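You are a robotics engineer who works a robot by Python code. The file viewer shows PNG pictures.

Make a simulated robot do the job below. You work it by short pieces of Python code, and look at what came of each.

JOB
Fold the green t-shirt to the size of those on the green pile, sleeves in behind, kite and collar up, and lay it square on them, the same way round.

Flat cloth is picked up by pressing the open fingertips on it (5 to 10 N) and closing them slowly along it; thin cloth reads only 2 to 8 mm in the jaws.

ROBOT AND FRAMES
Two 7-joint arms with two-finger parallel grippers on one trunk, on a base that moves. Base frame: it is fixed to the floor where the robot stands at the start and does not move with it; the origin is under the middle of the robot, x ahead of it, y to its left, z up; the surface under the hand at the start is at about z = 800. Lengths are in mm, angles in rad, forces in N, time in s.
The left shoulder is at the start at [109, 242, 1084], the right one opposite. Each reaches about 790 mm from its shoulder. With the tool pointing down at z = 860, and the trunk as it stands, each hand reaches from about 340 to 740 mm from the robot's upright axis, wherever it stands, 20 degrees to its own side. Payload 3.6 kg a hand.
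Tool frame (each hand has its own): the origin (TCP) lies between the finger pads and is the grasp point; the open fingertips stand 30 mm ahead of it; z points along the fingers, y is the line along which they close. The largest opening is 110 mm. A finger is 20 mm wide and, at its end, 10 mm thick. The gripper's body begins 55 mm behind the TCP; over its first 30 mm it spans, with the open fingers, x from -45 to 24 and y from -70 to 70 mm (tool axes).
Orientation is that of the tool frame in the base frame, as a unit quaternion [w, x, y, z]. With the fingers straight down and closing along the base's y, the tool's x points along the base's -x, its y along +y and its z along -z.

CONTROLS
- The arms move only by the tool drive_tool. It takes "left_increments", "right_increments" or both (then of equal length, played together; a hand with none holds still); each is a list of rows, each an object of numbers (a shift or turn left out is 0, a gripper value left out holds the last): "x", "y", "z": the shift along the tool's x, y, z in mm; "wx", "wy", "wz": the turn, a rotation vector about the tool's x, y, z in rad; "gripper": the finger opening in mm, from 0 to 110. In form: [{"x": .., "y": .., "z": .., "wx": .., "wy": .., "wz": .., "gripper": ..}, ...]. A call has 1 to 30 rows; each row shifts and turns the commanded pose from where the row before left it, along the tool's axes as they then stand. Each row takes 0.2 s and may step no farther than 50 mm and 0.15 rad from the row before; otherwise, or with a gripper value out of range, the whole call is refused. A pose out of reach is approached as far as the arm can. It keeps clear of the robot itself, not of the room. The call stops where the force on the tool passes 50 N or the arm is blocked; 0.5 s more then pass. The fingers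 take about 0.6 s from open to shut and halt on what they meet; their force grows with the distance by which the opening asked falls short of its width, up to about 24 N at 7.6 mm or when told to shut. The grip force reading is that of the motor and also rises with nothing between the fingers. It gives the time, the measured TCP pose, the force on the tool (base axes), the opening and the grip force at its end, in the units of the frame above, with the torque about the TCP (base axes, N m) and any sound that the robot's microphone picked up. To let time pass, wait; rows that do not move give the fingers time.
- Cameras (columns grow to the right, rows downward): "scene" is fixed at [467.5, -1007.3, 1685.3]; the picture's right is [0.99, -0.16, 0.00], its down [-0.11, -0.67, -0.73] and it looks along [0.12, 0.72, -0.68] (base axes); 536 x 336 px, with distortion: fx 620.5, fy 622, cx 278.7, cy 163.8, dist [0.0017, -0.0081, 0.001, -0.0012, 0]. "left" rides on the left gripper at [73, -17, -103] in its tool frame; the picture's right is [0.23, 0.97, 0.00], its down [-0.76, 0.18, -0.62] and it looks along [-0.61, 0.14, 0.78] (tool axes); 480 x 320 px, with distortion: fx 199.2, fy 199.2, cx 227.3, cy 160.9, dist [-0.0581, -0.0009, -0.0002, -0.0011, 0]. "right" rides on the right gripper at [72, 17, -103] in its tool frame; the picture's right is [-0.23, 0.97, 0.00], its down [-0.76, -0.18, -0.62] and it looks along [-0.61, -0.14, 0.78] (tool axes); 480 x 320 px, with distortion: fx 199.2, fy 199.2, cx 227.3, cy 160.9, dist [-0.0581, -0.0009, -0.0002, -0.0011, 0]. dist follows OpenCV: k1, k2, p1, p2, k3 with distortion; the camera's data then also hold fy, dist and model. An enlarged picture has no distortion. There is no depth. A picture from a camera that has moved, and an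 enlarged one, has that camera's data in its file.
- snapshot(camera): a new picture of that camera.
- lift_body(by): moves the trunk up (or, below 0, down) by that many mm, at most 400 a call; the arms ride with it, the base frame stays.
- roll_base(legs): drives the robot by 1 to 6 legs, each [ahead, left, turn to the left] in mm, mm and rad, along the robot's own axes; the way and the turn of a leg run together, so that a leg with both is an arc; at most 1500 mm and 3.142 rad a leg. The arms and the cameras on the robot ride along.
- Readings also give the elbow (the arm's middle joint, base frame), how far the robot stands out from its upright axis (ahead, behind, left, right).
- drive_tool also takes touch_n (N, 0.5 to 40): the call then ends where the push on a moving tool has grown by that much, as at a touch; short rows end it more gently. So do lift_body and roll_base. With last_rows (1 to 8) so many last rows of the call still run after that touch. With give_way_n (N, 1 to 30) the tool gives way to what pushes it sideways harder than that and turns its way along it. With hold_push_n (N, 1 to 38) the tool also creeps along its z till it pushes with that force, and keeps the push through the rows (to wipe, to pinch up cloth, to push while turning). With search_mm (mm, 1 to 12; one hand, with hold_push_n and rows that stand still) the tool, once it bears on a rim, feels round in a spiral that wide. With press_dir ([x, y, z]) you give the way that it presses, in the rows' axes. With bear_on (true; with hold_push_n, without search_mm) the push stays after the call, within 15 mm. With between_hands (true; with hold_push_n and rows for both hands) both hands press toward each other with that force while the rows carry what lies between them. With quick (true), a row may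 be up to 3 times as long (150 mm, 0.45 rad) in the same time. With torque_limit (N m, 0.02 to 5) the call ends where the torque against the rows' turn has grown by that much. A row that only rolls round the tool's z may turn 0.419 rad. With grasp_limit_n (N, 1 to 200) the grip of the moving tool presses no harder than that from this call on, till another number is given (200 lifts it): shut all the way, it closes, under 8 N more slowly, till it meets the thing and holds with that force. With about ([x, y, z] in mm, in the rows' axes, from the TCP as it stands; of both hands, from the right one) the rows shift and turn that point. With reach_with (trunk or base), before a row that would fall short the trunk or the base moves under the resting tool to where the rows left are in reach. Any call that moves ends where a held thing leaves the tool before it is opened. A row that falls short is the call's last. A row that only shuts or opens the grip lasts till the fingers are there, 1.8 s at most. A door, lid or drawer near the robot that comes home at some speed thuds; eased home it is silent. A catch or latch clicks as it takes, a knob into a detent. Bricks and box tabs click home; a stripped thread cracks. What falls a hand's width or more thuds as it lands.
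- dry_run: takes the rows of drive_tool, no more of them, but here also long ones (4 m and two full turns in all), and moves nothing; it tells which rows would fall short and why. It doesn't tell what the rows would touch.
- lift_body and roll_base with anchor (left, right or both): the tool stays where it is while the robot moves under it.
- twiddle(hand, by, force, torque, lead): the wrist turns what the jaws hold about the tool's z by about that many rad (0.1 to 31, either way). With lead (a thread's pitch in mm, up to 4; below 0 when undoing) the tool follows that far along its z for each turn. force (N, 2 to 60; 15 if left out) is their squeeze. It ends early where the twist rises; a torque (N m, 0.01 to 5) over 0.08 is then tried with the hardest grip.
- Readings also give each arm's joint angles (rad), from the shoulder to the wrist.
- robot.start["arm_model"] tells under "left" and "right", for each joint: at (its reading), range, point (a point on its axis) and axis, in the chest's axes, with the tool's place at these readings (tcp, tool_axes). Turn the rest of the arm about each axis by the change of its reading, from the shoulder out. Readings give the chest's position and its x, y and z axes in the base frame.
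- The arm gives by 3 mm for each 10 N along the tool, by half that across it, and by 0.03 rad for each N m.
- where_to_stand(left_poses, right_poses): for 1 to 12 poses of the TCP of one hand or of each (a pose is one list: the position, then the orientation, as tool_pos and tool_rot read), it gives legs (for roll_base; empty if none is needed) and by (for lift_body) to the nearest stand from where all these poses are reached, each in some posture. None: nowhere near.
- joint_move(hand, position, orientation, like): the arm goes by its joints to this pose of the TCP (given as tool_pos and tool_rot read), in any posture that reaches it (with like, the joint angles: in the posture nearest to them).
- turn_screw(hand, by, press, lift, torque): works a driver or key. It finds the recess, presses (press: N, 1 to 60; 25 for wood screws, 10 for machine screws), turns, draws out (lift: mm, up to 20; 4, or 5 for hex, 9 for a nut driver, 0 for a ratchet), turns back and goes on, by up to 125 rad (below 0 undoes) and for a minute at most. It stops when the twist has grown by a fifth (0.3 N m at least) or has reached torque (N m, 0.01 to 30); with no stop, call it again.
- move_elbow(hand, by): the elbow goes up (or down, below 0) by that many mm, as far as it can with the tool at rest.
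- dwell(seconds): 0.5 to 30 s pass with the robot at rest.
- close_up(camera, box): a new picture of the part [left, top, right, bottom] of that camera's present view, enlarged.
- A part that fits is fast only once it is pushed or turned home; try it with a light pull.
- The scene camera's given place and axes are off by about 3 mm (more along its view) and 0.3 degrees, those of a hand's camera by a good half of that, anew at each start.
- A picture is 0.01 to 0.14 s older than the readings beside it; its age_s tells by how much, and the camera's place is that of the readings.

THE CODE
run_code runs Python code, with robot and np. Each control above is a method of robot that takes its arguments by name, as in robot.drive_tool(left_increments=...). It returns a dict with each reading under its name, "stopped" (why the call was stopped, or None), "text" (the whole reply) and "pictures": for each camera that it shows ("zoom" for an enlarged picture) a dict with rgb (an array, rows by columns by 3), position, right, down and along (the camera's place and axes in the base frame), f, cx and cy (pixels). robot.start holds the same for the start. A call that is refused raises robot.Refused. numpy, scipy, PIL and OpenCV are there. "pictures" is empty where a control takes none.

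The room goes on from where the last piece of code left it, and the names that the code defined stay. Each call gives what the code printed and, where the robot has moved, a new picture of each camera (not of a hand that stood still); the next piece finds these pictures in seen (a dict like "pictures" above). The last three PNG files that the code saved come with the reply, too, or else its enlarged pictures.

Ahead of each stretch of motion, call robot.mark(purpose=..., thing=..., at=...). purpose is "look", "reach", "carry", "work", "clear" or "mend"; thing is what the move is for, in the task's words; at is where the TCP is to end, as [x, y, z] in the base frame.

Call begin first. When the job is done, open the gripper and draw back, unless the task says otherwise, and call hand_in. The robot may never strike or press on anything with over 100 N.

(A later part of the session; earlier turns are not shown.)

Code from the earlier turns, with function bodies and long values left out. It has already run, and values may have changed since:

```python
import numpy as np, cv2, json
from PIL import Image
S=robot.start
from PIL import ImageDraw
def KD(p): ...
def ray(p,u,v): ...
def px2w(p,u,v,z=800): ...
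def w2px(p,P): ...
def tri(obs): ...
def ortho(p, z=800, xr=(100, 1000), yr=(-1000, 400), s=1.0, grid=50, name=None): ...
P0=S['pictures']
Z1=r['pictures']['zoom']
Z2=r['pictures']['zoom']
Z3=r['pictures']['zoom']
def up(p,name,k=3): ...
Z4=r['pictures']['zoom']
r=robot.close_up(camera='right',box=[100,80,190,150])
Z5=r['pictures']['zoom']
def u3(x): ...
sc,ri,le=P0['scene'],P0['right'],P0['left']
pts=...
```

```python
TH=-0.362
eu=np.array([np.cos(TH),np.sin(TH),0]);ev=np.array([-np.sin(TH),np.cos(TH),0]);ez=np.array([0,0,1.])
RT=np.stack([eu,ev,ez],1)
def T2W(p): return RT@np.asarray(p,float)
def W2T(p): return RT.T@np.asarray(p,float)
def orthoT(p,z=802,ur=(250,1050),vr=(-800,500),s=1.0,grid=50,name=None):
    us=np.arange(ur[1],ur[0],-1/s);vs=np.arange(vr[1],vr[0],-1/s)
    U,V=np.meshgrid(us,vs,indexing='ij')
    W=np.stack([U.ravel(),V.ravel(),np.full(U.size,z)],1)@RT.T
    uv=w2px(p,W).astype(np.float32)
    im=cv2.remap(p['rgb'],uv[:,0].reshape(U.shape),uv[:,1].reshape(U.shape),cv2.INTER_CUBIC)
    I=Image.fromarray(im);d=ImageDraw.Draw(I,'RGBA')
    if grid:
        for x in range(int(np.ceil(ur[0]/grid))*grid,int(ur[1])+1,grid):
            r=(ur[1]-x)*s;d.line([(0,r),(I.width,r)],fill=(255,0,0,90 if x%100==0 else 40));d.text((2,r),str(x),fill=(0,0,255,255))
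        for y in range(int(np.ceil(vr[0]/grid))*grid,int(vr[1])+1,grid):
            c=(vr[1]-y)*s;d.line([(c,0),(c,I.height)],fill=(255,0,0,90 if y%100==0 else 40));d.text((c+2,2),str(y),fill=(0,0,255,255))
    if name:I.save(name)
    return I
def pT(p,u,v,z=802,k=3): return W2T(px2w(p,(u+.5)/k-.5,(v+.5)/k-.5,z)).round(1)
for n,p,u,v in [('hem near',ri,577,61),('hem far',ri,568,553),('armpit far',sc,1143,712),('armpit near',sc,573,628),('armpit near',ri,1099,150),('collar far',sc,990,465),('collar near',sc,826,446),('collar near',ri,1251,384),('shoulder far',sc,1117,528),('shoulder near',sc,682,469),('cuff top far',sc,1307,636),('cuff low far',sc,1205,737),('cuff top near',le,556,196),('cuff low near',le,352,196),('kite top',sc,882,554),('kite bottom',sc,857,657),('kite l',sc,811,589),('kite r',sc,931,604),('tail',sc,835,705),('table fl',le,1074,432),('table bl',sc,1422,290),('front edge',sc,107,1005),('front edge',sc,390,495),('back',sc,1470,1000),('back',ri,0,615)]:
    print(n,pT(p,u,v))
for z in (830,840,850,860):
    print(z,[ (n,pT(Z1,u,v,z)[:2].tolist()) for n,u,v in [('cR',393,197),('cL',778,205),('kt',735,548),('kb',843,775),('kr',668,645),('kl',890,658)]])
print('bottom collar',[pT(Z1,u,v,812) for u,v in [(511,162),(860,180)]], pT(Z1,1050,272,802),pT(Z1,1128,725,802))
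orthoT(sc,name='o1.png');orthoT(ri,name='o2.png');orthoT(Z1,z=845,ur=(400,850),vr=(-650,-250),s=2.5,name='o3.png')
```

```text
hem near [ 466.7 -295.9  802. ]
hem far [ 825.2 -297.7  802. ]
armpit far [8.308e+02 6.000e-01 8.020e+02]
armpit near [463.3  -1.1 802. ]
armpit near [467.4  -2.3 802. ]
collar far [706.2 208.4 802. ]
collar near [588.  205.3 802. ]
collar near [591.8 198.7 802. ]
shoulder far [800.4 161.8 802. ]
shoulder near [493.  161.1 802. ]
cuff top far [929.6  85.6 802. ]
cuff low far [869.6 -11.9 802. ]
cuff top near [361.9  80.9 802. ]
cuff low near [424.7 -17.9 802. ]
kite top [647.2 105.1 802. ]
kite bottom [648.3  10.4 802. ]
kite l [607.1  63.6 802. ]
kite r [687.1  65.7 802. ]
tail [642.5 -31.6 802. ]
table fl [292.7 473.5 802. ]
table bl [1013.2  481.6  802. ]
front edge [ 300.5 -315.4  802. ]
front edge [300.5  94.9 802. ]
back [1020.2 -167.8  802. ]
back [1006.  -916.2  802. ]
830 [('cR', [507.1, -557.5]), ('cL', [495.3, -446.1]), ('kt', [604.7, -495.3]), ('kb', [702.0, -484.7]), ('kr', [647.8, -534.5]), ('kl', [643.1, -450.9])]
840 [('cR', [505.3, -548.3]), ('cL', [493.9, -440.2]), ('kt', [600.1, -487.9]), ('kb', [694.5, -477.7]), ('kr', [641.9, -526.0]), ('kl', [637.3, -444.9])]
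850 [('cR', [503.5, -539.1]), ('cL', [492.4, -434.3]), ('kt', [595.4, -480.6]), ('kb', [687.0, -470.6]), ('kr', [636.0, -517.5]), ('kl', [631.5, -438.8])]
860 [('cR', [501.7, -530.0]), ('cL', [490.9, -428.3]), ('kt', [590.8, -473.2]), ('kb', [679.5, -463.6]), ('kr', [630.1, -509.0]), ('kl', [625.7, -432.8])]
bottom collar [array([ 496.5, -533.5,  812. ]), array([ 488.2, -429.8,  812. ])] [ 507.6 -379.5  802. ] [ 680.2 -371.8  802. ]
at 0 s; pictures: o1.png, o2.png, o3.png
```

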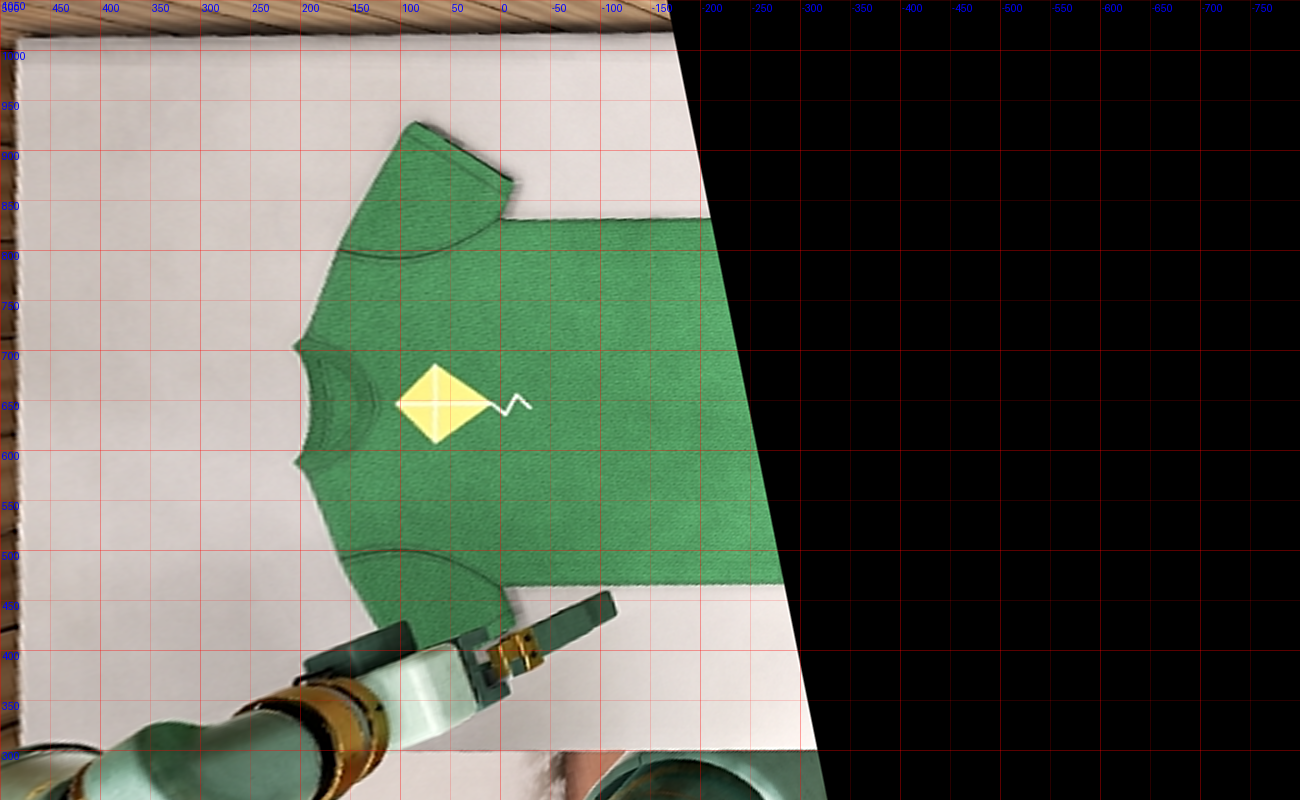

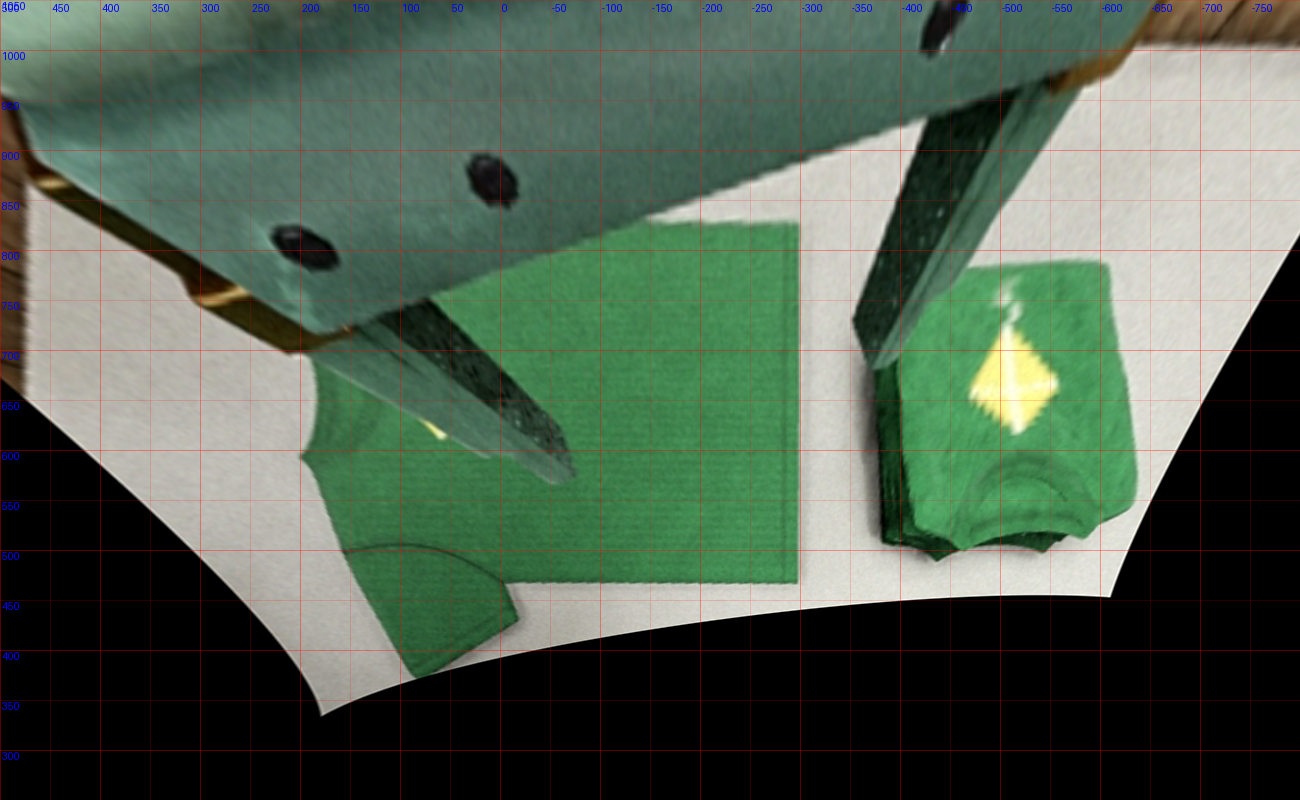

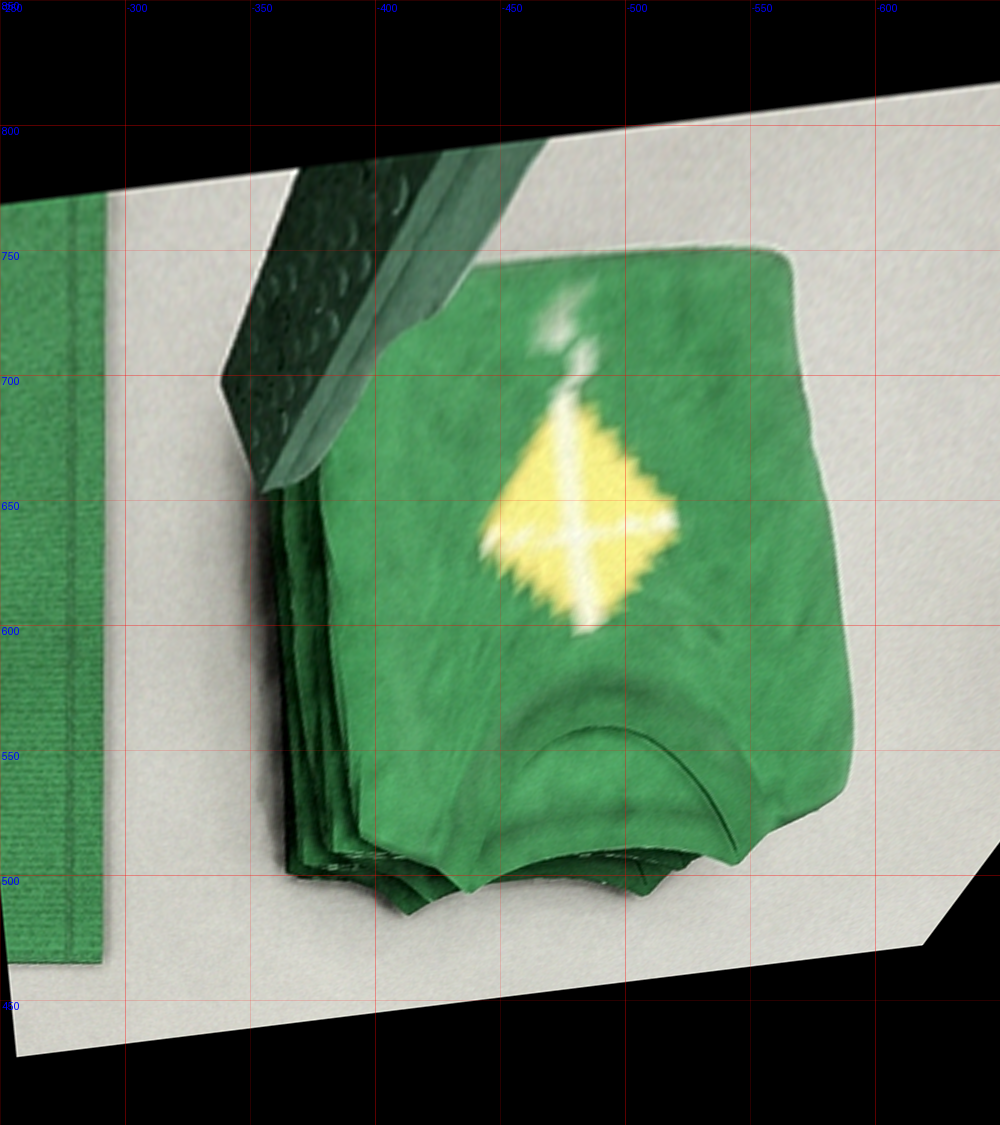

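```python
from scipy.spatial.transform import Rotation as Rot
from scipy.optimize import least_squares
AM=S['arm_model']
def q2R(q): return Rot.from_quat([q[1],q[2],q[3],q[0]]).as_matrix()
def R2q(R):
    q=Rot.from_matrix(R).as_quat();return [float(q[3]),float(q[0]),float(q[1]),float(q[2])]
def rodr(a,t):
    a=np.asarray(a,float);a=a/np.linalg.norm(a);K=np.array([[0,-a[2],a[1]],[a[2],0,-a[0]],[-a[1],a[0],0]])
    return np.eye(3)+np.sin(t)*K+(1-np.cos(t))*K@K
def fk(h,q,ch):
    m=AM[h];R=np.eye(3);t=np.zeros(3);pts=[];axs=[]
    for i in range(7):
        p=np.array(m['point'][i]);pts.append(R@p+t);axs.append(R@np.array(m['axis'][i]))
        Ri=rodr(m['axis'][i],q[i]-m['at'][i]);t=R@(p-Ri@p)+t;R=R@Ri
    cp,cR=ch
    return cp+cR@(R@np.array(m['tcp'])+t), cR@R@np.array(m['tool_axes']).T, np.array(pts)@cR.T+cp, np.array(axs)@cR.T
def chest(r): return np.array(r['chest position']),np.array(r['chest axes']).T
for h in ('left','right'):
    p,R,pts,_=fk(h,S[h+'_joint angles'],chest(S));print(p.round(1),S[h+'_tool_pos'],np.round(R2q(R),3),pts.round(0).tolist())
# trunk silhouette, on the plane y=0
for u,v in [(120,60),(122,250),(140,400),(172,520),(165,600),(150,640),(190,655),(250,735)]:
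    c,d=ray(sc,u3(u),u3(v));print((u,v),(c+d*(0-c[1])/d[1]).round(0))
r=robot.close_up(camera='scene',box=[0,100,130,336]); up(r['pictures']['zoom'],'z1.png',2)
r=robot.close_up(camera='left',box=[160,0,380,130]); up(r['pictures']['zoom'],'z2.png',2)
```

```text
[ 346.    14.8 1060.9] [346.5, 14.8, 1060.5] [-0.004 -0.     1.     0.003] [[109.0, 173.0, 1084.0], [109.0, 242.0, 1084.0], [179.0, 268.0, 1140.0], [351.0, 302.0, 1274.0], [365.0, 207.0, 1279.0], [347.0, 14.0, 1251.0], [347.0, 14.0, 1196.0]]
[ 401.8 -403.8 1068.4] [402.4, -403.7, 1068.1] [-0.001  0.004  1.     0.   ] [[109.0, -174.0, 1084.0], [109.0, -242.0, 1084.0], [194.0, -205.0, 1095.0], [402.0, -143.0, 1133.0], [421.0, -226.0, 1179.0], [402.0, -404.0, 1258.0], [402.0, -404.0, 1203.0]]
(120, 60) [ 216.    0. 1141.]
(122, 250) [ 185.    0. 1012.]
(140, 400) [167.   0. 894.]
(172, 520) [162.   0. 785.]
(165, 600) [139.  -0. 709.]
(150, 640) [119.   0. 670.]
(190, 655) [143.   0. 649.]
(250, 735) [166.   0. 552.]
at 0 s; pictures: z1.png, z2.png
```

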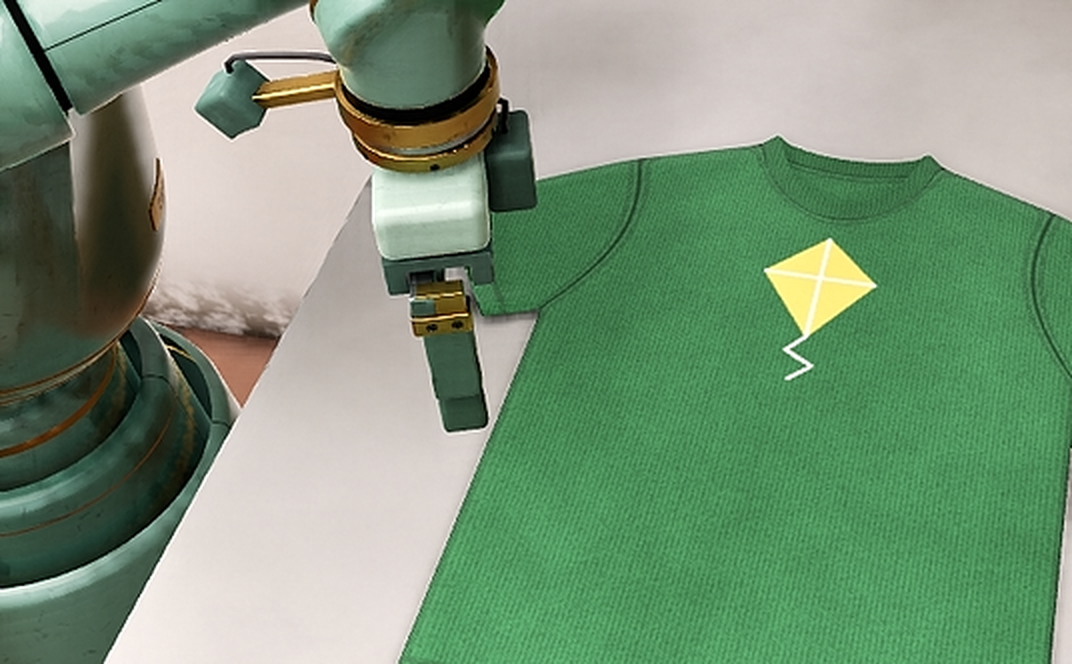

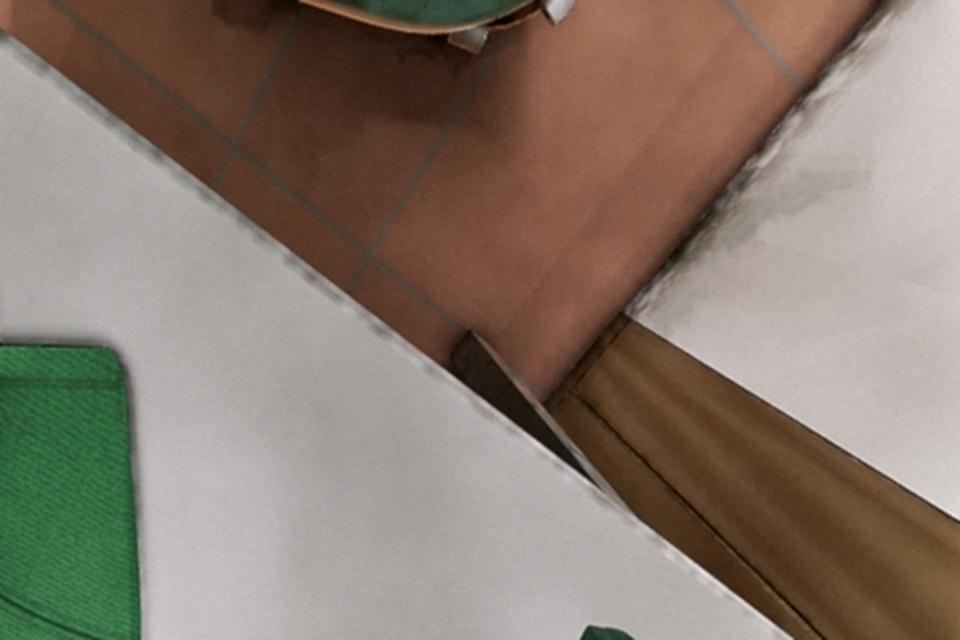

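```python
def Rz(a): return rodr([0,0,1],a)
def RtoolT(xang,lean=(0,0)):
    # table axes: tool x points at angle xang (deg) from +u; lean=(toward +u, toward +v) deg of the fingers
    a=np.radians(xang);x=np.array([np.cos(a),np.sin(a),0]);z=np.array([0,0,-1.]);R=np.stack([x,np.cross(z,x),z],1)
    l=np.radians(np.array(lean,float));n=np.linalg.norm(l)
    if n>1e-9: R=rodr(np.cross(z,[l[0]/n,l[1]/n,0]),n)@R
    return R
def tip2pose(tip,R): # table frame tip -> world TCP pose
    return T2W(np.asarray(tip,float)-30*R[:,2]),RT@R
def chest_at(u,v,head=0,dz=0):
    cp,cR=chest(S);Rb=Rz(TH+head)
    return T2W([u,v,0])+Rb@np.array([cp[0],0,cp[2]+dz]),Rb@cR
def ik(h,p,R,ch,q0,wlim=0.0,n=60):
    rng=np.array(AM[h]['range']);lo,hi=rng[:,0]+.02,rng[:,1]-.02;q=np.clip(np.array(q0,float),lo,hi);mid=(lo+hi)/2;hw=(hi-lo)/2
    for it in range(n):
        P,Rr,pts,ax=fk(h,q,ch)
        e=np.r_[(p-P)/300,Rot.from_matrix(R@Rr.T).as_rotvec()]
        J=np.vstack([np.cross(ax,P-pts).T/300,ax.T])
        if np.linalg.norm(e)<3e-4 and (wlim==0 or it>6):break
        W=np.ones(7)
        for _ in range(3):
            Jw=J*W;Ji=Jw.T@np.linalg.inv(Jw@Jw.T+1e-3*np.eye(6));dq=W*(Ji@e)
            if wlim and it<6:
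                g=-wlim*((q-mid)/hw)**5;dq+=W*((np.eye(7)-Ji@Jw)@g)
            bad=((q+dq>hi)&(q>hi-1e-3))|((q+dq<lo)&(q<lo+1e-3))
            if not (bad&(W>0)).any():break
            W[bad]=0
        m=np.abs(dq).max()
        if m>.3:dq*=.3/m
        q=np.clip(q+dq,lo,hi)
    P,Rr,pts,ax=fk(h,q,ch)
    return q,np.linalg.norm(p-P),np.linalg.norm(Rot.from_matrix(R@Rr.T).as_rotvec()),pts
def interp(keys,step=40,astep=.12):
    out=[]
    for (p0,R0),(p1,R1) in zip(keys[:-1],keys[1:]):
        w=Rot.from_matrix(R1@R0.T).as_rotvec();n=max(1,int(np.ceil(max(np.linalg.norm(p1-p0)/step,np.linalg.norm(w)/astep))))
        for i in range(1,n+1): out.append((p0+(p1-p0)*i/n,Rot.from_rotvec(w*i/n).as_matrix()@R0))
    return out
def follow(h,q,keys,ch,verbose=True):
    P,R,_,_=fk(h,q,ch);prev=(P,R);worst=0
    for k in keys:
        e=0;ea=0
        for p,R in interp([prev,k]):
            q,a,b,pts=ik(h,p,R,ch,q,wlim=.15);e=max(e,a);ea=max(ea,b)
        prev=k;worst=max(worst,e+ea*300)
        if verbose:print(h,W2T(k[0]).round(0),'err',round(e,1),round(ea,3),'q',q.round(2),'elbow',W2T(pts[3]).round(0))
    return q,worst
ch=chest_at(0,-55)
for h,v,xa in (('left',170,90),('right',-283,-90)):
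  for xa_ in (xa,-xa):
    print('---',h,xa_)
    keys=[tip2pose([549,v,900],RtoolT(xa_)),tip2pose([549,v,800],RtoolT(xa_)),tip2pose([640,v,1020],RtoolT(xa_,(10,0))),tip2pose([430,v,812],RtoolT(xa_,(35,0))),
      tip2pose([626,v,900],RtoolT(xa_)),tip2pose([626,v,800],RtoolT(xa_)),tip2pose([440,v,1010],RtoolT(xa_,(-10,0))),tip2pose([626,v,815],RtoolT(xa_,(-35,0)))]
    follow(h,S[h+'_joint angles'],keys,ch)
```

```text
--- left 90
left [549. 170. 930.] err 0.0 0.0 q [ 1.88  0.77 -1.53  1.69  2.29 -2.01  0.02] elbow [ 353.  382. 1099.]
left [549. 170. 830.] err 0.0 0.0 q [ 1.65  0.76 -1.53  1.68  2.01 -1.82 -0.08] elbow [ 352.  381. 1042.]
left [ 635.  170. 1050.] err 0.0 0.0 q [ 2.07  0.58 -1.49  1.28  2.32 -2.12 -0.14] elbow [ 377.  333. 1156.]
left [413. 170. 837.] err 28.2 0.033 q [ 1.77  1.04 -1.97  2.49  1.07 -1.6   0.56] elbow [ 290.  442. 1064.]
left [626. 170. 930.] err 0.0 0.0 q [ 1.89  0.57 -1.57  1.27  2.27 -1.99 -0.22] elbow [ 386.  332. 1104.]
left [626. 170. 830.] err 0.0 0.0 q [ 1.65  0.56 -1.48  1.25  2.02 -1.84 -0.31] elbow [ 385.  329. 1039.]
left [ 445.  170. 1040.] err 0.2 0.001 q [ 2.54  0.81 -2.02  1.9   2.84 -1.97  0.05] elbow [ 294.  394. 1229.]
left [643. 170. 840.] err 46.9 0.014 q [ 1.67  0.05 -1.4   0.16  2.72 -2.84 -0.17] elbow [ 419.  174. 1042.]
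--- left -90
left [549. 170. 930.] err 0.0 0.0 q [ 2.25  0.7  -2.06  1.69  2.35 -1.6   2.92] elbow [ 346.  369. 1177.]
left [549. 170. 830.] err 0.0 0.0 q [ 2.    0.71 -2.03  1.68  2.09 -1.45  2.91] elbow [ 362.  369. 1116.]
left [ 635.  170. 1050.] err 0.0 0.0 q [ 2.3   0.56 -1.88  1.28  2.43 -1.82  2.82] elbow [ 361.  328. 1205.]
left [413. 170. 837.] err 39.1 0.179 q [ 0.26  0.04 -0.11  2.49  0.94 -2.48  2.64] elbow [139. 196. 772.]
left [626. 170. 930.] err 35.9 0.077 q [ 1.45 -0.38  0.65  1.16  0.41 -2.84  2.42] elbow [393.  87. 997.]
left [626. 170. 830.] err 7.2 0.003 q [ 1.19 -0.37  0.54  1.25  0.34 -2.58  2.24] elbow [363.  87. 930.]
left [ 445.  170. 1040.] err 116.6 0.178 q [ 2.85 -0.38  2.55  1.76 -2.03 -1.68  1.42] elbow [ 283.   86. 1324.]
left [643. 170. 840.] err 60.6 0.201 q [ 1.75  0.01  2.55  0.05 -1.72 -2.48  2.53] elbow [ 418.  206. 1038.]
--- right -90
right [ 549. -283.  930.] err 93.6 0.055 q [ 1.3  -0.38  0.6   1.38  1.    2.84 -0.26] elbow [ 377. -196.  957.]
right [ 549. -283.  830.] err 64.4 0.077 q [ 0.94 -0.38  0.39  1.6   1.23  2.84 -0.15] elbow [ 318. -191.  876.]
right [ 635. -283. 1050.] err 46.0 0.052 q [ 1.73 -0.38  0.74  1.1   0.91  2.84 -0.16] elbow [ 407. -199. 1077.]
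right [ 413. -283.  837.] err 55.5 0.12 q [ 0.25 -0.35  0.08  2.49  2.    2.37  0.34] elbow [ 139. -192.  790.]
right [ 626. -283.  930.] err 35.0 0.076 q [ 1.45 -0.38  0.66  1.17  0.99  2.84 -0.14] elbow [ 393. -197.  997.]
right [ 626. -283.  830.] err 6.1 0.003 q [ 1.19 -0.36  0.53  1.25  1.4   2.58  0.15] elbow [ 364. -200.  929.]
right [ 445. -283. 1040.] err 115.6 0.172 q [ 2.85 -0.38  2.55  1.76  0.09  1.67  0.4 ] elbow [ 283. -196. 1325.]
right [ 643. -283.  840.] err 49.0 0.145 q [ 1.7  -0.04  2.52  0.05 -0.48  2.52  0.6 ] elbow [ 417. -300. 1024.]
--- right 90
right [ 549. -283.  930.] err 93.6 0.055 q [ 1.3  -0.38  0.6   1.38  1.    2.84  2.88] elbow [ 377. -196.  957.]
right [ 549. -283.  830.] err 64.5 0.077 q [ 0.94 -0.38  0.39  1.61  1.23  2.84  2.98] elbow [ 317. -191.  875.]
right [ 635. -283. 1050.] err 46.0 0.052 q [ 1.73 -0.38  0.74  1.1   0.9   2.84  2.98] elbow [ 407. -199. 1077.]
right [ 413. -283.  837.] err 55.6 0.121 q [ 0.41 -0.38  0.18  2.49  1.58  2.83  2.98] elbow [ 183. -185.  801.]
right [ 626. -283.  930.] err 35.1 0.079 q [ 1.45 -0.38  0.66  1.17  0.99  2.84  2.98] elbow [ 393. -197.  997.]
right [ 626. -283.  830.] err 21.9 0.043 q [ 1.16 -0.36  0.51  1.35  1.18  2.84  2.98] elbow [ 360. -201.  922.]
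right [ 445. -283. 1040.] err 115.6 0.297 q [ 2.61 -0.38  2.2   1.59  0.03  2.14  2.98] elbow [ 331. -202. 1284.]
right [ 643. -283.  840.] err 89.9 0.259 q [ 1.6  -0.32  1.26  0.68  0.42  2.84  2.98] elbow [ 409. -225. 1026.]
at 0 s; pictures: none, as the robot has not moved
```

```python
def families(h,pose,ch,n=60,seed=0):
    rs=np.random.RandomState(seed);rng=np.array(AM[h]['range']);out=[]
    for i in range(n):
        q0=rng[:,0]+rs.rand(7)*(rng[:,1]-rng[:,0])
        q,a,b,pts=ik(h,*pose,ch,q0)
        if a<1 and b<.01:
            for _ in range(6): q,a,b,pts=ik(h,*pose,ch,q,wlim=.5)
            if a<1 and b<.01 and all(np.abs(q-o[0]).max()>.7 for o in out): out.append((q,W2T(pts[3])))
    return out
ch=chest_at(40,-55)
for h,v,xa in (('left',170,90),('right',-283,-90)):
    keys=[tip2pose([549,v,900],RtoolT(xa)),tip2pose([549,v,800],RtoolT(xa)),tip2pose([680,v,1020],RtoolT(xa,(10,0))),tip2pose([490,v,812],RtoolT(xa,(30,0))),
      tip2pose([686,v,900],RtoolT(xa)),tip2pose([686,v,800],RtoolT(xa)),tip2pose([500,v,1010],RtoolT(xa,(0,0))),tip2pose([686,v,815],RtoolT(xa,(-15,0)))]
    for q,el in families(h,keys[0],ch):
        print(h,q.round(2),el.round(0),'worst',round(follow(h,q,keys,ch,False)[1],1))
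print(robot.where_to_stand(left_poses=[list(tip2pose([745,170,815],RtoolT(90,(-35,0)))[0])+R2q(RT@RtoolT(90,(-35,0)))],right_poses=[list(tip2pose([745,-283,815],RtoolT(-90,(-35,0)))[0])+R2q(RT@RtoolT(-90,(-35,0)))]))
```

```text
left [-0.71  2.43  0.87  1.88 -1.6   1.43  2.1 ] [ 365.  373. 1213.] worst 102.8
left [ 2.04  0.84 -1.73  1.88 -2.02  1.85  2.01] [ 374.  400. 1128.] worst 2.2
left [-0.76  2.4   0.95  1.88  2.34 -1.49 -0.18] [ 367.  380. 1200.] worst 102.7
left [ 1.95  0.85 -1.62  1.88  2.29 -1.94  0.09] [ 376.  402. 1111.] worst 2.4
right [-0.7   2.43  0.87  1.88 -1.6   1.42  2.09] [ 364. -485. 1213.] worst 101.2
right [ 2.04  0.85 -1.73  1.88 -2.02  1.85  2.  ] [ 372. -512. 1128.] worst 2.5
right [-0.76  2.39  0.95  1.88  2.34 -1.49 -0.19] [ 365. -492. 1200.] worst 101.3
right [ 1.95  0.86 -1.62  1.88  2.3  -1.94  0.08] [ 374. -513. 1111.] worst 2.6
{'stopped': None, 'text': 'legs: None\nby: None', 'legs': None, 'by': None, 'pictures': {}}
at 0 s; pictures: scene
```

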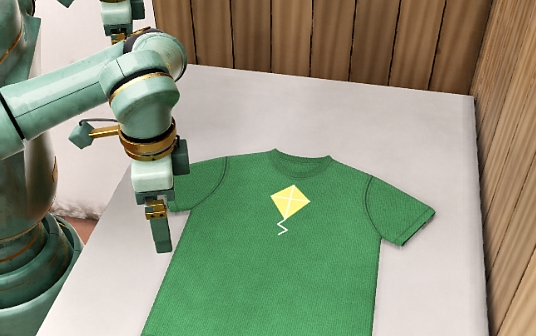

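```python
ST=dict(S)
def upd(r,show=True):
    global ST
    for k,v in r.items():
        if k not in('pictures','text'): ST[k]=v
    if show:
        print('t',r.get('clock'),'stopped',r.get('stopped'))
        for h in('left','right'):
            p,R=pose(h);print(' ',h,'tip',tipT(h).round(1),'zdir',W2T(R[:,2]).round(2),'xdir',W2T(R[:,0]).round(2),'F',W2T(ST[h+'_wrist_force']).round(1),'w',ST[h+'_grip_width'],'gf',ST[h+'_grasp_force'],'q',np.round(ST[h+'_joint angles'],2))
    return r
def pose(h): return np.array(ST[h+'_tool_pos'],float),q2R(ST[h+'_tool_rot'])
def tipT(h):
    p,R=pose(h);return W2T(p+30*R[:,2])
def leg_to(u,v,head):
    x,y,a=ST['robot x, y, heading'];d=(T2W([u,v,0])-[x,y,0]);th=TH+head-a
    l=Rz(-(a+th/2))@d/np.sinc(th/2/np.pi);return [float(l[0]),float(l[1]),float(th)]
lg=leg_to(60,-60,0);print(lg)
robot.mark(purpose='reach',thing='green t-shirt',at=T2W([546,155,830]).round().tolist())
r=upd(robot.roll_base(legs=[lg]));print(r['text'])
print(W2T([*ST['robot x, y, heading'][:2],0]))
```

```text
[48.27806213305228, -68.78860707617989, -0.366]
t 2.0 stopped None
  left tip [ 405.3  -45.  1030.8] zdir [-0.01  0.01 -1.  ] xdir [-1.    0.01  0.01] F [0.2 0.4 0.3] w 110.0 gf 0.0 q [ 2.5   0.29 -1.63  2.02  2.75 -1.72  2.19]
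  right tip [ 458.5 -464.  1038.4] zdir [-0. -0. -1.] xdir [-1.    0.02  0.  ] F [-0.   0.1 -0.1] w 110.0 gf 0.0 q [ 1.94 -0.4   1.1   1.98  0.14  2.63  0.38]
clock: 2.0
left_tool_pos: [363.2, -185.9, 1060.8]
left_tool_rot: [-0.003, 0.183, 0.983, 0.004]
left_wrist_force: [0.3, 0.3, 0.3]
left_ft_torque: [-0.05, 0.05, 0.0]
left_grip_width: 110.0
left_grasp_force: 0.0
left_joint angles: [2.496, 0.288, -1.63, 2.018, 2.752, -1.724, 2.19]
left_elbow: [470.1, 81.1, 1274.0]
right_tool_pos: [264.6, -596.3, 1068.4]
right_tool_rot: [-0.002, 0.188, 0.982, 0.0]
right_wrist_force: [0.0, 0.1, -0.1]
right_ft_torque: [0.01, 0.0, 0.0]
right_grip_width: 110.0
right_grasp_force: 0.0
right_joint angles: [1.944, -0.405, 1.103, 1.984, 0.143, 2.632, 0.382]
right_elbow: [359.0, -353.0, 1133.1]
trunk travel left (down, up): [-202.0, 561.0]
robot x, y, heading: [32.6, -73.3, -0.37]
stands out: [480.0, 320.0, 360.0, 470.0]
chest position: [118.9, -107.7, 1088.8]
chest axes: [[0.9036, -0.3482, -0.2493], [0.3595, 0.9331, -0.0002], [0.2327, -0.0894, 0.9684]]
[ 56.44605921 -57.00431914   0.        ]
at 2 s; pictures: scene, right, left
```

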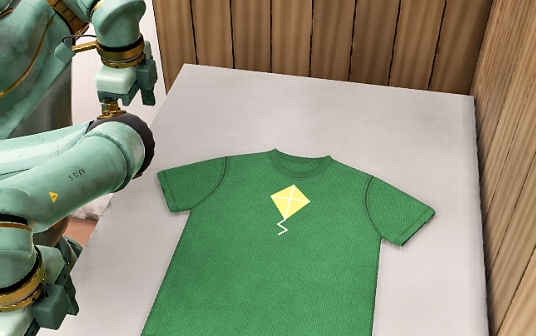

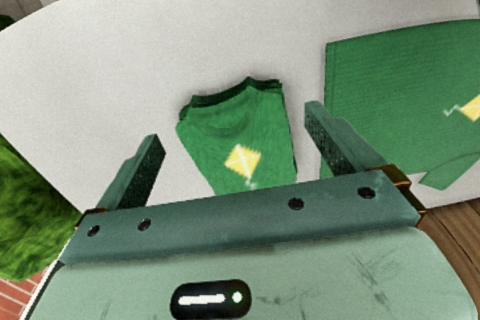

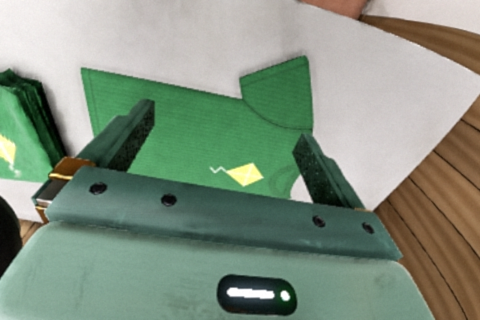

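```python
P1=dict(seen)
r=robot.close_up(camera='right',box=[150,65,330,200]); Z6=r['pictures']['zoom']; up(Z6,'z1.png')
orthoT(P1['left'],name='o1.png');orthoT(Z6,z=845,ur=(400,850),vr=(-650,-250),s=2.5,name='o3.png')
```

```text
at 2 s; pictures: z1.png, o1.png, o3.png
```

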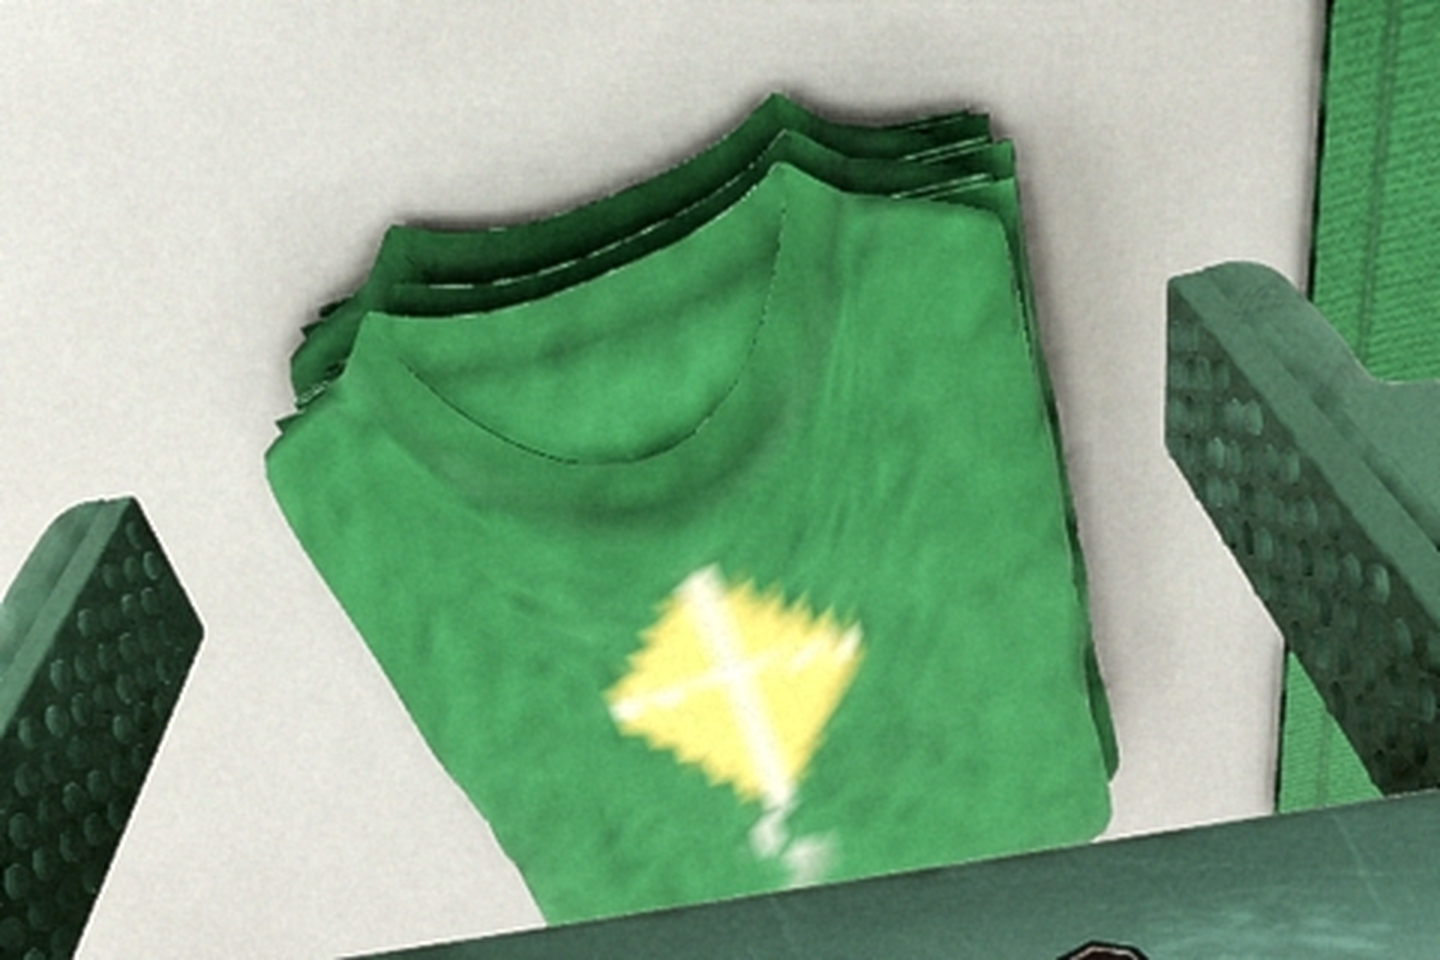

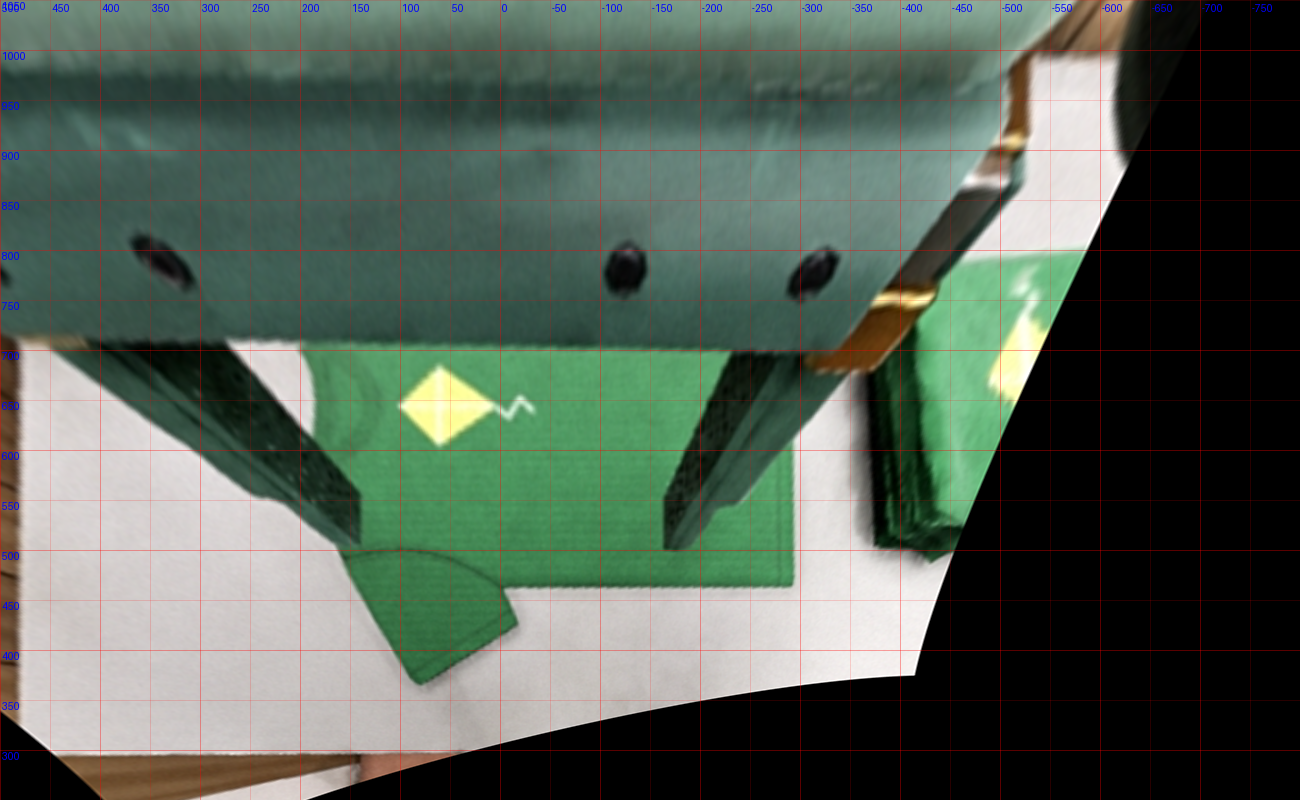

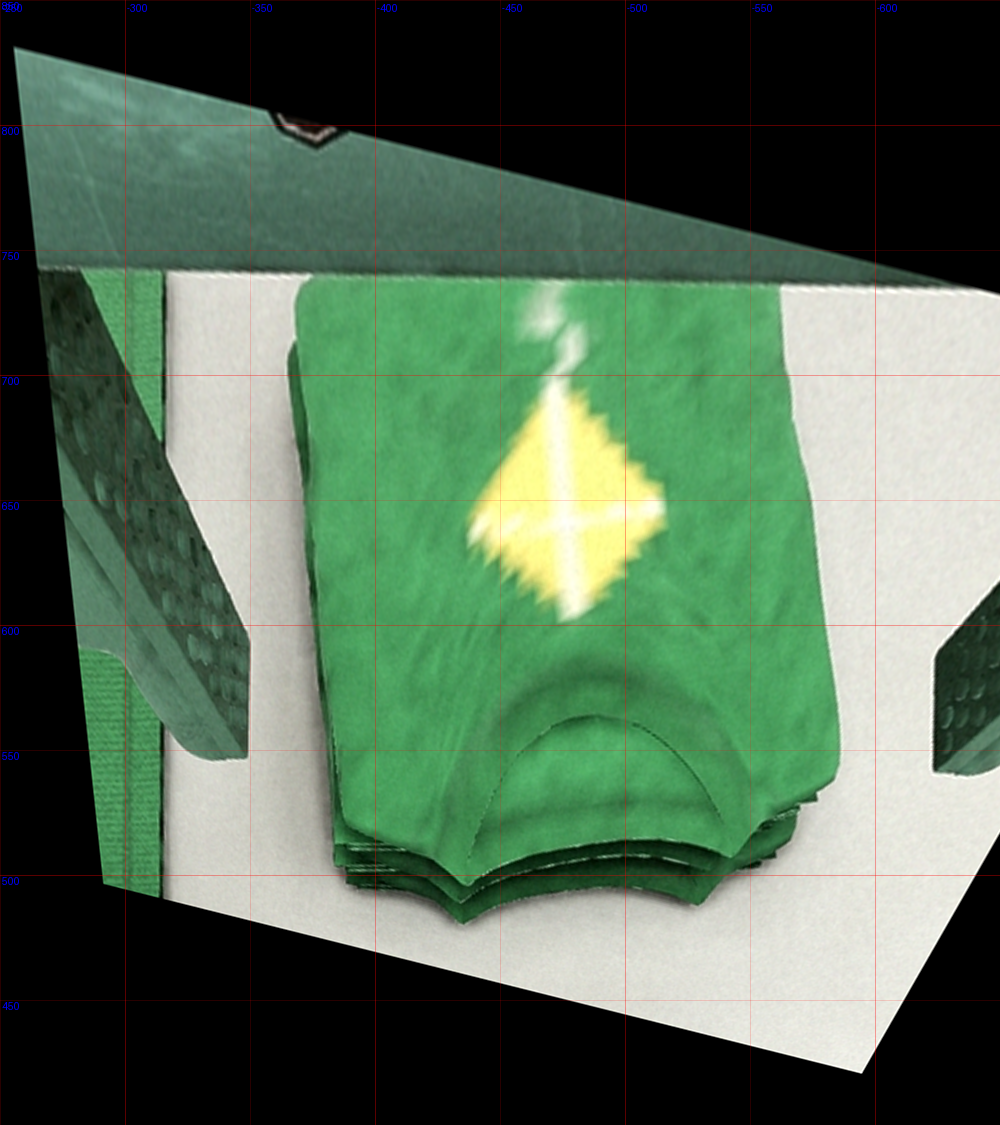

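```python
for n,a,b in [('cR',(393,197),(368,313)),('cL',(778,205),(780,164)),('kt',(735,548),(708,568)),('kb',(843,775),(783,797)),('kx',(778,650),(737,675)),('shL',(955,318),(1003,215)),('shR',(295,295),(266,458)),('botcR',(511,162),(393,226)),('botcL',(860,180),(778,94))]:
    X,e=tri([(Z1,u3(a[0]),u3(a[1])),(Z6,u3(b[0]),u3(b[1]))]);print(n,W2T(X).round(1),e)
print('left side',[pT(Z6,*p,850) for p in [(1003,215),(1050,430),(1080,620),(1110,810),(1095,842)]])
print('right side',[pT(Z6,*p,850) for p in [(266,465),(350,610),(430,740),(548,920)]])
print('far edge',[pT(Z1,*p,848) for p in [(655,855),(690,870),(800,880),(955,882)]])

def rows_from(h,poses,grips=None,start=None):
    p,R=pose(h) if start is None else start;rows=[]
    for i,(p1,R1) in enumerate(poses):
        d=R.T@(p1-p);w=Rot.from_matrix(R.T@R1).as_rotvec()
        row=dict(x=float(d[0]),y=float(d[1]),z=float(d[2]),wx=float(w[0]),wy=float(w[1]),wz=float(w[2]))
        if grips is not None and grips[i] is not None: row['gripper']=float(grips[i])
        rows.append(row);p,R=p1,R1
    return rows
from scipy.interpolate import PchipInterpolator
def smooth(h,keys,n,ts=None,ease=0.6):
    # keys: list of (tip in table axes, R in table axes); starts from the present pose
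    p,R=pose(h);tips=[tipT(h)]+[np.array(k[0],float) for k in keys];Rs=[RT.T@R]+[k[1] for k in keys]
    if ts is None:
        d=np.r_[0,np.cumsum([max(np.linalg.norm(b-a),1) for a,b in zip(tips[:-1],tips[1:])])];ts=d/d[-1]
    else: ts=np.r_[0,ts]
    f=PchipInterpolator(ts,np.array(tips));g=PchipInterpolator(ts,np.array([Rot.from_matrix(Q@Rs[0].T).as_rotvec() for Q in Rs]))
    out=[]
    for i in range(1,n+1):
        t=i/n;t=(1-ease)*t+ease*(3*t*t-2*t**3)
        out.append(tip2pose(f(t),Rot.from_rotvec(g(t)).as_matrix()@Rs[0]))
    return out
pl=smooth('left',[([546,155,880],RtoolT(90))],15);pr=smooth('right',[([546,-275,900],RtoolT(-90))],15)
print(robot.dry_run(left_increments=rows_from('left',pl),right_increments=rows_from('right',pr))['text'])
```

```text
cR [ 504.8 -540.8  849. ] [1.2, 1.2]
cL [ 494.  -436.   848.1] [1.4, 1.4]
kt [ 592.  -474.3  859.3] [0.9, 0.9]
kb [ 686.7 -469.8  852.3] [1.2, 1.2]
kx [ 630.3 -473.8  857.9] [1.6, 1.6]
shL [ 514.7 -388.7  857.3] [1.3, 1.3]
shR [ 533.3 -579.   853.4] [1.9, 1.9]
botcR [ 498.5 -537.8  807.7] [1.4, 1.4]
botcL [ 490.1 -432.3  808.4] [1.5, 1.5]
left side [array([ 519.1, -387.7,  850. ]), array([ 578.9, -380.2,  850. ]), array([ 642.7, -375.3,  850. ]), array([ 721.7, -369.3,  850. ]), array([ 735.3, -374.5,  850. ])]
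right side [array([ 538.9, -582.2,  850. ]), array([ 588.4, -577.7,  850. ]), array([ 640.4, -571.6,  850. ]), array([ 727.9, -559. ,  850. ])]
far edge [array([ 741. , -563.7,  848. ]), array([ 747.9, -552. ,  848. ]), array([ 748. , -506.5,  848. ]), array([ 740.9, -439.4,  848. ])]
right hand would fall short: row 2, 3, 4, 5, 6, 7, 8, 9, 10, 11, 13 (row 2: joint 2, 6 at its end (1 is at the shoulder); short by 5.0 mm and 0.017 rad; another posture of the arm reaches the last pose; with reach_with the robot looks for a place from which the rows are in reach)
at 2 s; pictures: scene
```

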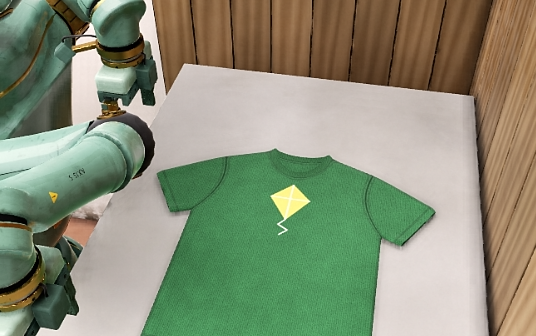

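```python
robot.mark(purpose='reach',thing='green t-shirt, near shoulder',at=T2W([546,155,900]).round().tolist())
pl=smooth('left',[([546,155,870],RtoolT(90))],16)
r=upd(robot.drive_tool(left_increments=rows_from('left',pl,[50]*16)))
p,R=tip2pose([546,-275,940],RtoolT(-90))
q,a,b,pts=ik('right',p,R,chest(ST),[1.95,0.86,-1.62,1.88,2.3,-1.94,0.08],wlim=.2);print(q.round(2),a,b)
robot.mark(purpose='reach',thing='green t-shirt, hem',at=p.round().tolist())
try:
    r=upd(robot.joint_move(hand='right',position=p.tolist(),orientation=R2q(R),like=q.tolist()));print(r['text'])
except robot.Refused as e: print('refused',e)
```

```text
t 6.3 stopped None
  left tip [545.8 154.3 870.5] zdir [ 0. -0. -1.] xdir [-0.  1. -0.] F [0.  0.2 0.3] w 49.8 gf 0.0 q [ 1.65  0.86 -1.34  1.99  2.24 -2.12  0.28]
  right tip [ 458.8 -464.1 1038.3] zdir [-0. -0. -1.] xdir [-1.    0.02  0.  ] F [0.5 0.1 0.1] w 110.0 gf 0.0 q [ 1.95 -0.4   1.1   1.98  0.14  2.63  0.38]
[ 2.07  0.85 -1.63  1.94  2.43 -1.99  0.18] 0.00013744175214934587 5.951986782659873e-07
refused it found no way there; nothing moved
at 6 s; pictures: scene, left
```

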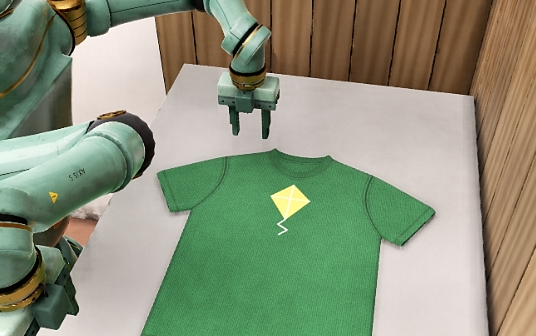

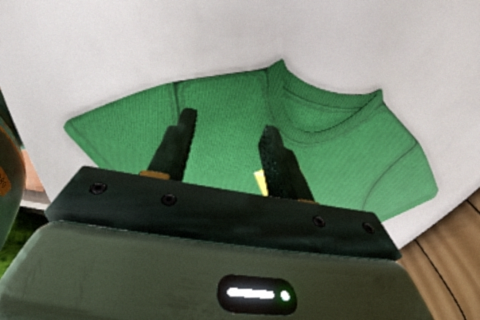

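```python
ch=chest(ST);q0=np.array(ST['right_joint angles'])
def chk(q0,q1,show=False):
    P0_=fk('right',q0,ch)[0];P1_=fk('right',q1,ch)[0];dm=0;zm=1e9
    for t in np.linspace(0,1,21):
        P,R,pts,_=fk('right',q0+(q1-q0)*t,ch);d=P1_-P0_;s=np.clip((P-P0_)@d/(d@d+1e-9),0,1);dv=np.linalg.norm(P-P0_-s*d);dm=max(dm,dv);zm=min(zm,P[2])
        if show:print(round(t,2),W2T(P).round(0),W2T(R[:,2]).round(2),W2T(pts[3]).round(0))
    return round(dm),round(zm)
for xa in(-90,180,90):
  for tip in ([546,-275,940],[546,-275,1040],[600,-350,1050]):
    p,R=tip2pose(tip,RtoolT(xa))
    for like in ([1.95,0.86,-1.62,1.88,2.3,-1.94,0.08],[2.04,.85,-1.73,1.88,-2.02,1.85,2.0],[1.3,.5,-.8,1.88,-1.5,2.5,1.5]):
        q,a,b,pts=ik('right',p,R,ch,like);print(xa,tip,q.round(2),round(a,1),chk(q0,q))
```

```text
-90 [546, -275, 940] [ 2.06  0.85 -1.62  1.94  2.43 -2.    0.18] 0.0 (598, 970)
-90 [546, -275, 940] [ 2.12  0.84 -1.7   1.94 -1.98  1.94  2.02] 0.0 (390, 970)
-90 [546, -275, 940] [ 1.7   0.8  -1.16  1.94 -2.48  2.44  1.75] 0.0 (327, 970)
-90 [546, -275, 1040] [ 2.31  0.79 -1.64  1.8   2.75 -2.19  0.23] 0.0 (618, 1069)
-90 [546, -275, 1040] [ 2.34  0.79 -1.68  1.8  -1.9   2.16  1.84] 0.0 (389, 1069)
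-90 [546, -275, 1040] [ 2.01  0.76 -1.24  1.8  -2.4   2.62  1.6 ] 0.0 (336, 1069)
-90 [600, -350, 1050] [ 2.28  0.83 -1.65  1.53  2.74 -2.33  0.01] 0.1 (627, 1069)
-90 [600, -350, 1050] [ 2.39  0.81 -1.82  1.53 -1.97  2.2   1.49] 0.1 (419, 1069)
-90 [600, -350, 1050] [ 2.07  0.82 -1.34  1.53 -2.5   2.64  1.24] 0.1 (365, 1069)
180 [546, -275, 940] [ 2.3   0.81 -1.92  1.94  2.42 -1.76  1.59] 0.0 (631, 970)
180 [546, -275, 940] [ 1.55  0.74 -0.95  1.92 -2.84  2.8   2.98] 6.4 (301, 973)
180 [546, -275, 940] [ 1.55  0.74 -0.95  1.92 -2.84  2.8   2.98] 6.4 (301, 973)
180 [546, -275, 1040] [ 2.55  0.75 -1.96  1.8   2.73 -1.94  1.58] 0.0 (646, 1069)
180 [546, -275, 1040] [ 1.92  0.73 -1.12  1.79 -2.64  2.84  2.98] 2.0 (320, 1069)
180 [546, -275, 1040] [ 1.92  0.73 -1.12  1.79 -2.64  2.84  2.98] 2.0 (320, 1069)
180 [600, -350, 1050] [ 2.5   0.79 -1.98  1.53  2.73 -2.08  1.37] 0.0 (659, 1069)
180 [600, -350, 1050] [ 2.25  0.83 -1.6   1.53 -2.18  2.37  2.98] 0.0 (394, 1069)
180 [600, -350, 1050] [ 2.06  0.81 -1.31  1.53 -2.54  2.67  2.78] 0.1 (361, 1069)
90 [546, -275, 940] [ 2.54  0.72 -2.24  1.94  2.46 -1.51  2.98] 0.0 (662, 970)
90 [546, -275, 940] [ 2.02  0.07 -1.8   0.05 -2.84  2.84  2.98] 184.0 (468, 1013)
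90 [546, -275, 940] [ 2.05  0.85 -1.6   1.94 -2.05  2.01 -1.15] 0.0 (380, 970)
90 [546, -275, 1040] [ 2.79  0.63 -2.3   1.8   2.79 -1.68  2.89] 0.0 (670, 1069)
90 [546, -275, 1040] [ 2.16  0.04 -1.56  0.05 -2.84  2.84  2.98] 166.7 (449, 1069)
90 [546, -275, 1040] [ 2.35  0.79 -1.7   1.8  -1.89  2.15 -1.29] 0.0 (391, 1069)
90 [600, -350, 1050] [ 2.7   0.69 -2.32  1.53  2.79 -1.84  2.71] 0.0 (690, 1069)
90 [600, -350, 1050] [ 2.19  0.21 -1.66  0.05 -2.84  2.84  2.98] 117.6 (460, 1069)
90 [600, -350, 1050] [ 2.48  0.79 -1.96  1.53 -1.84  2.1  -1.62] 0.0 (434, 1069)
at 6 s; pictures: none, as the robot has not moved
```

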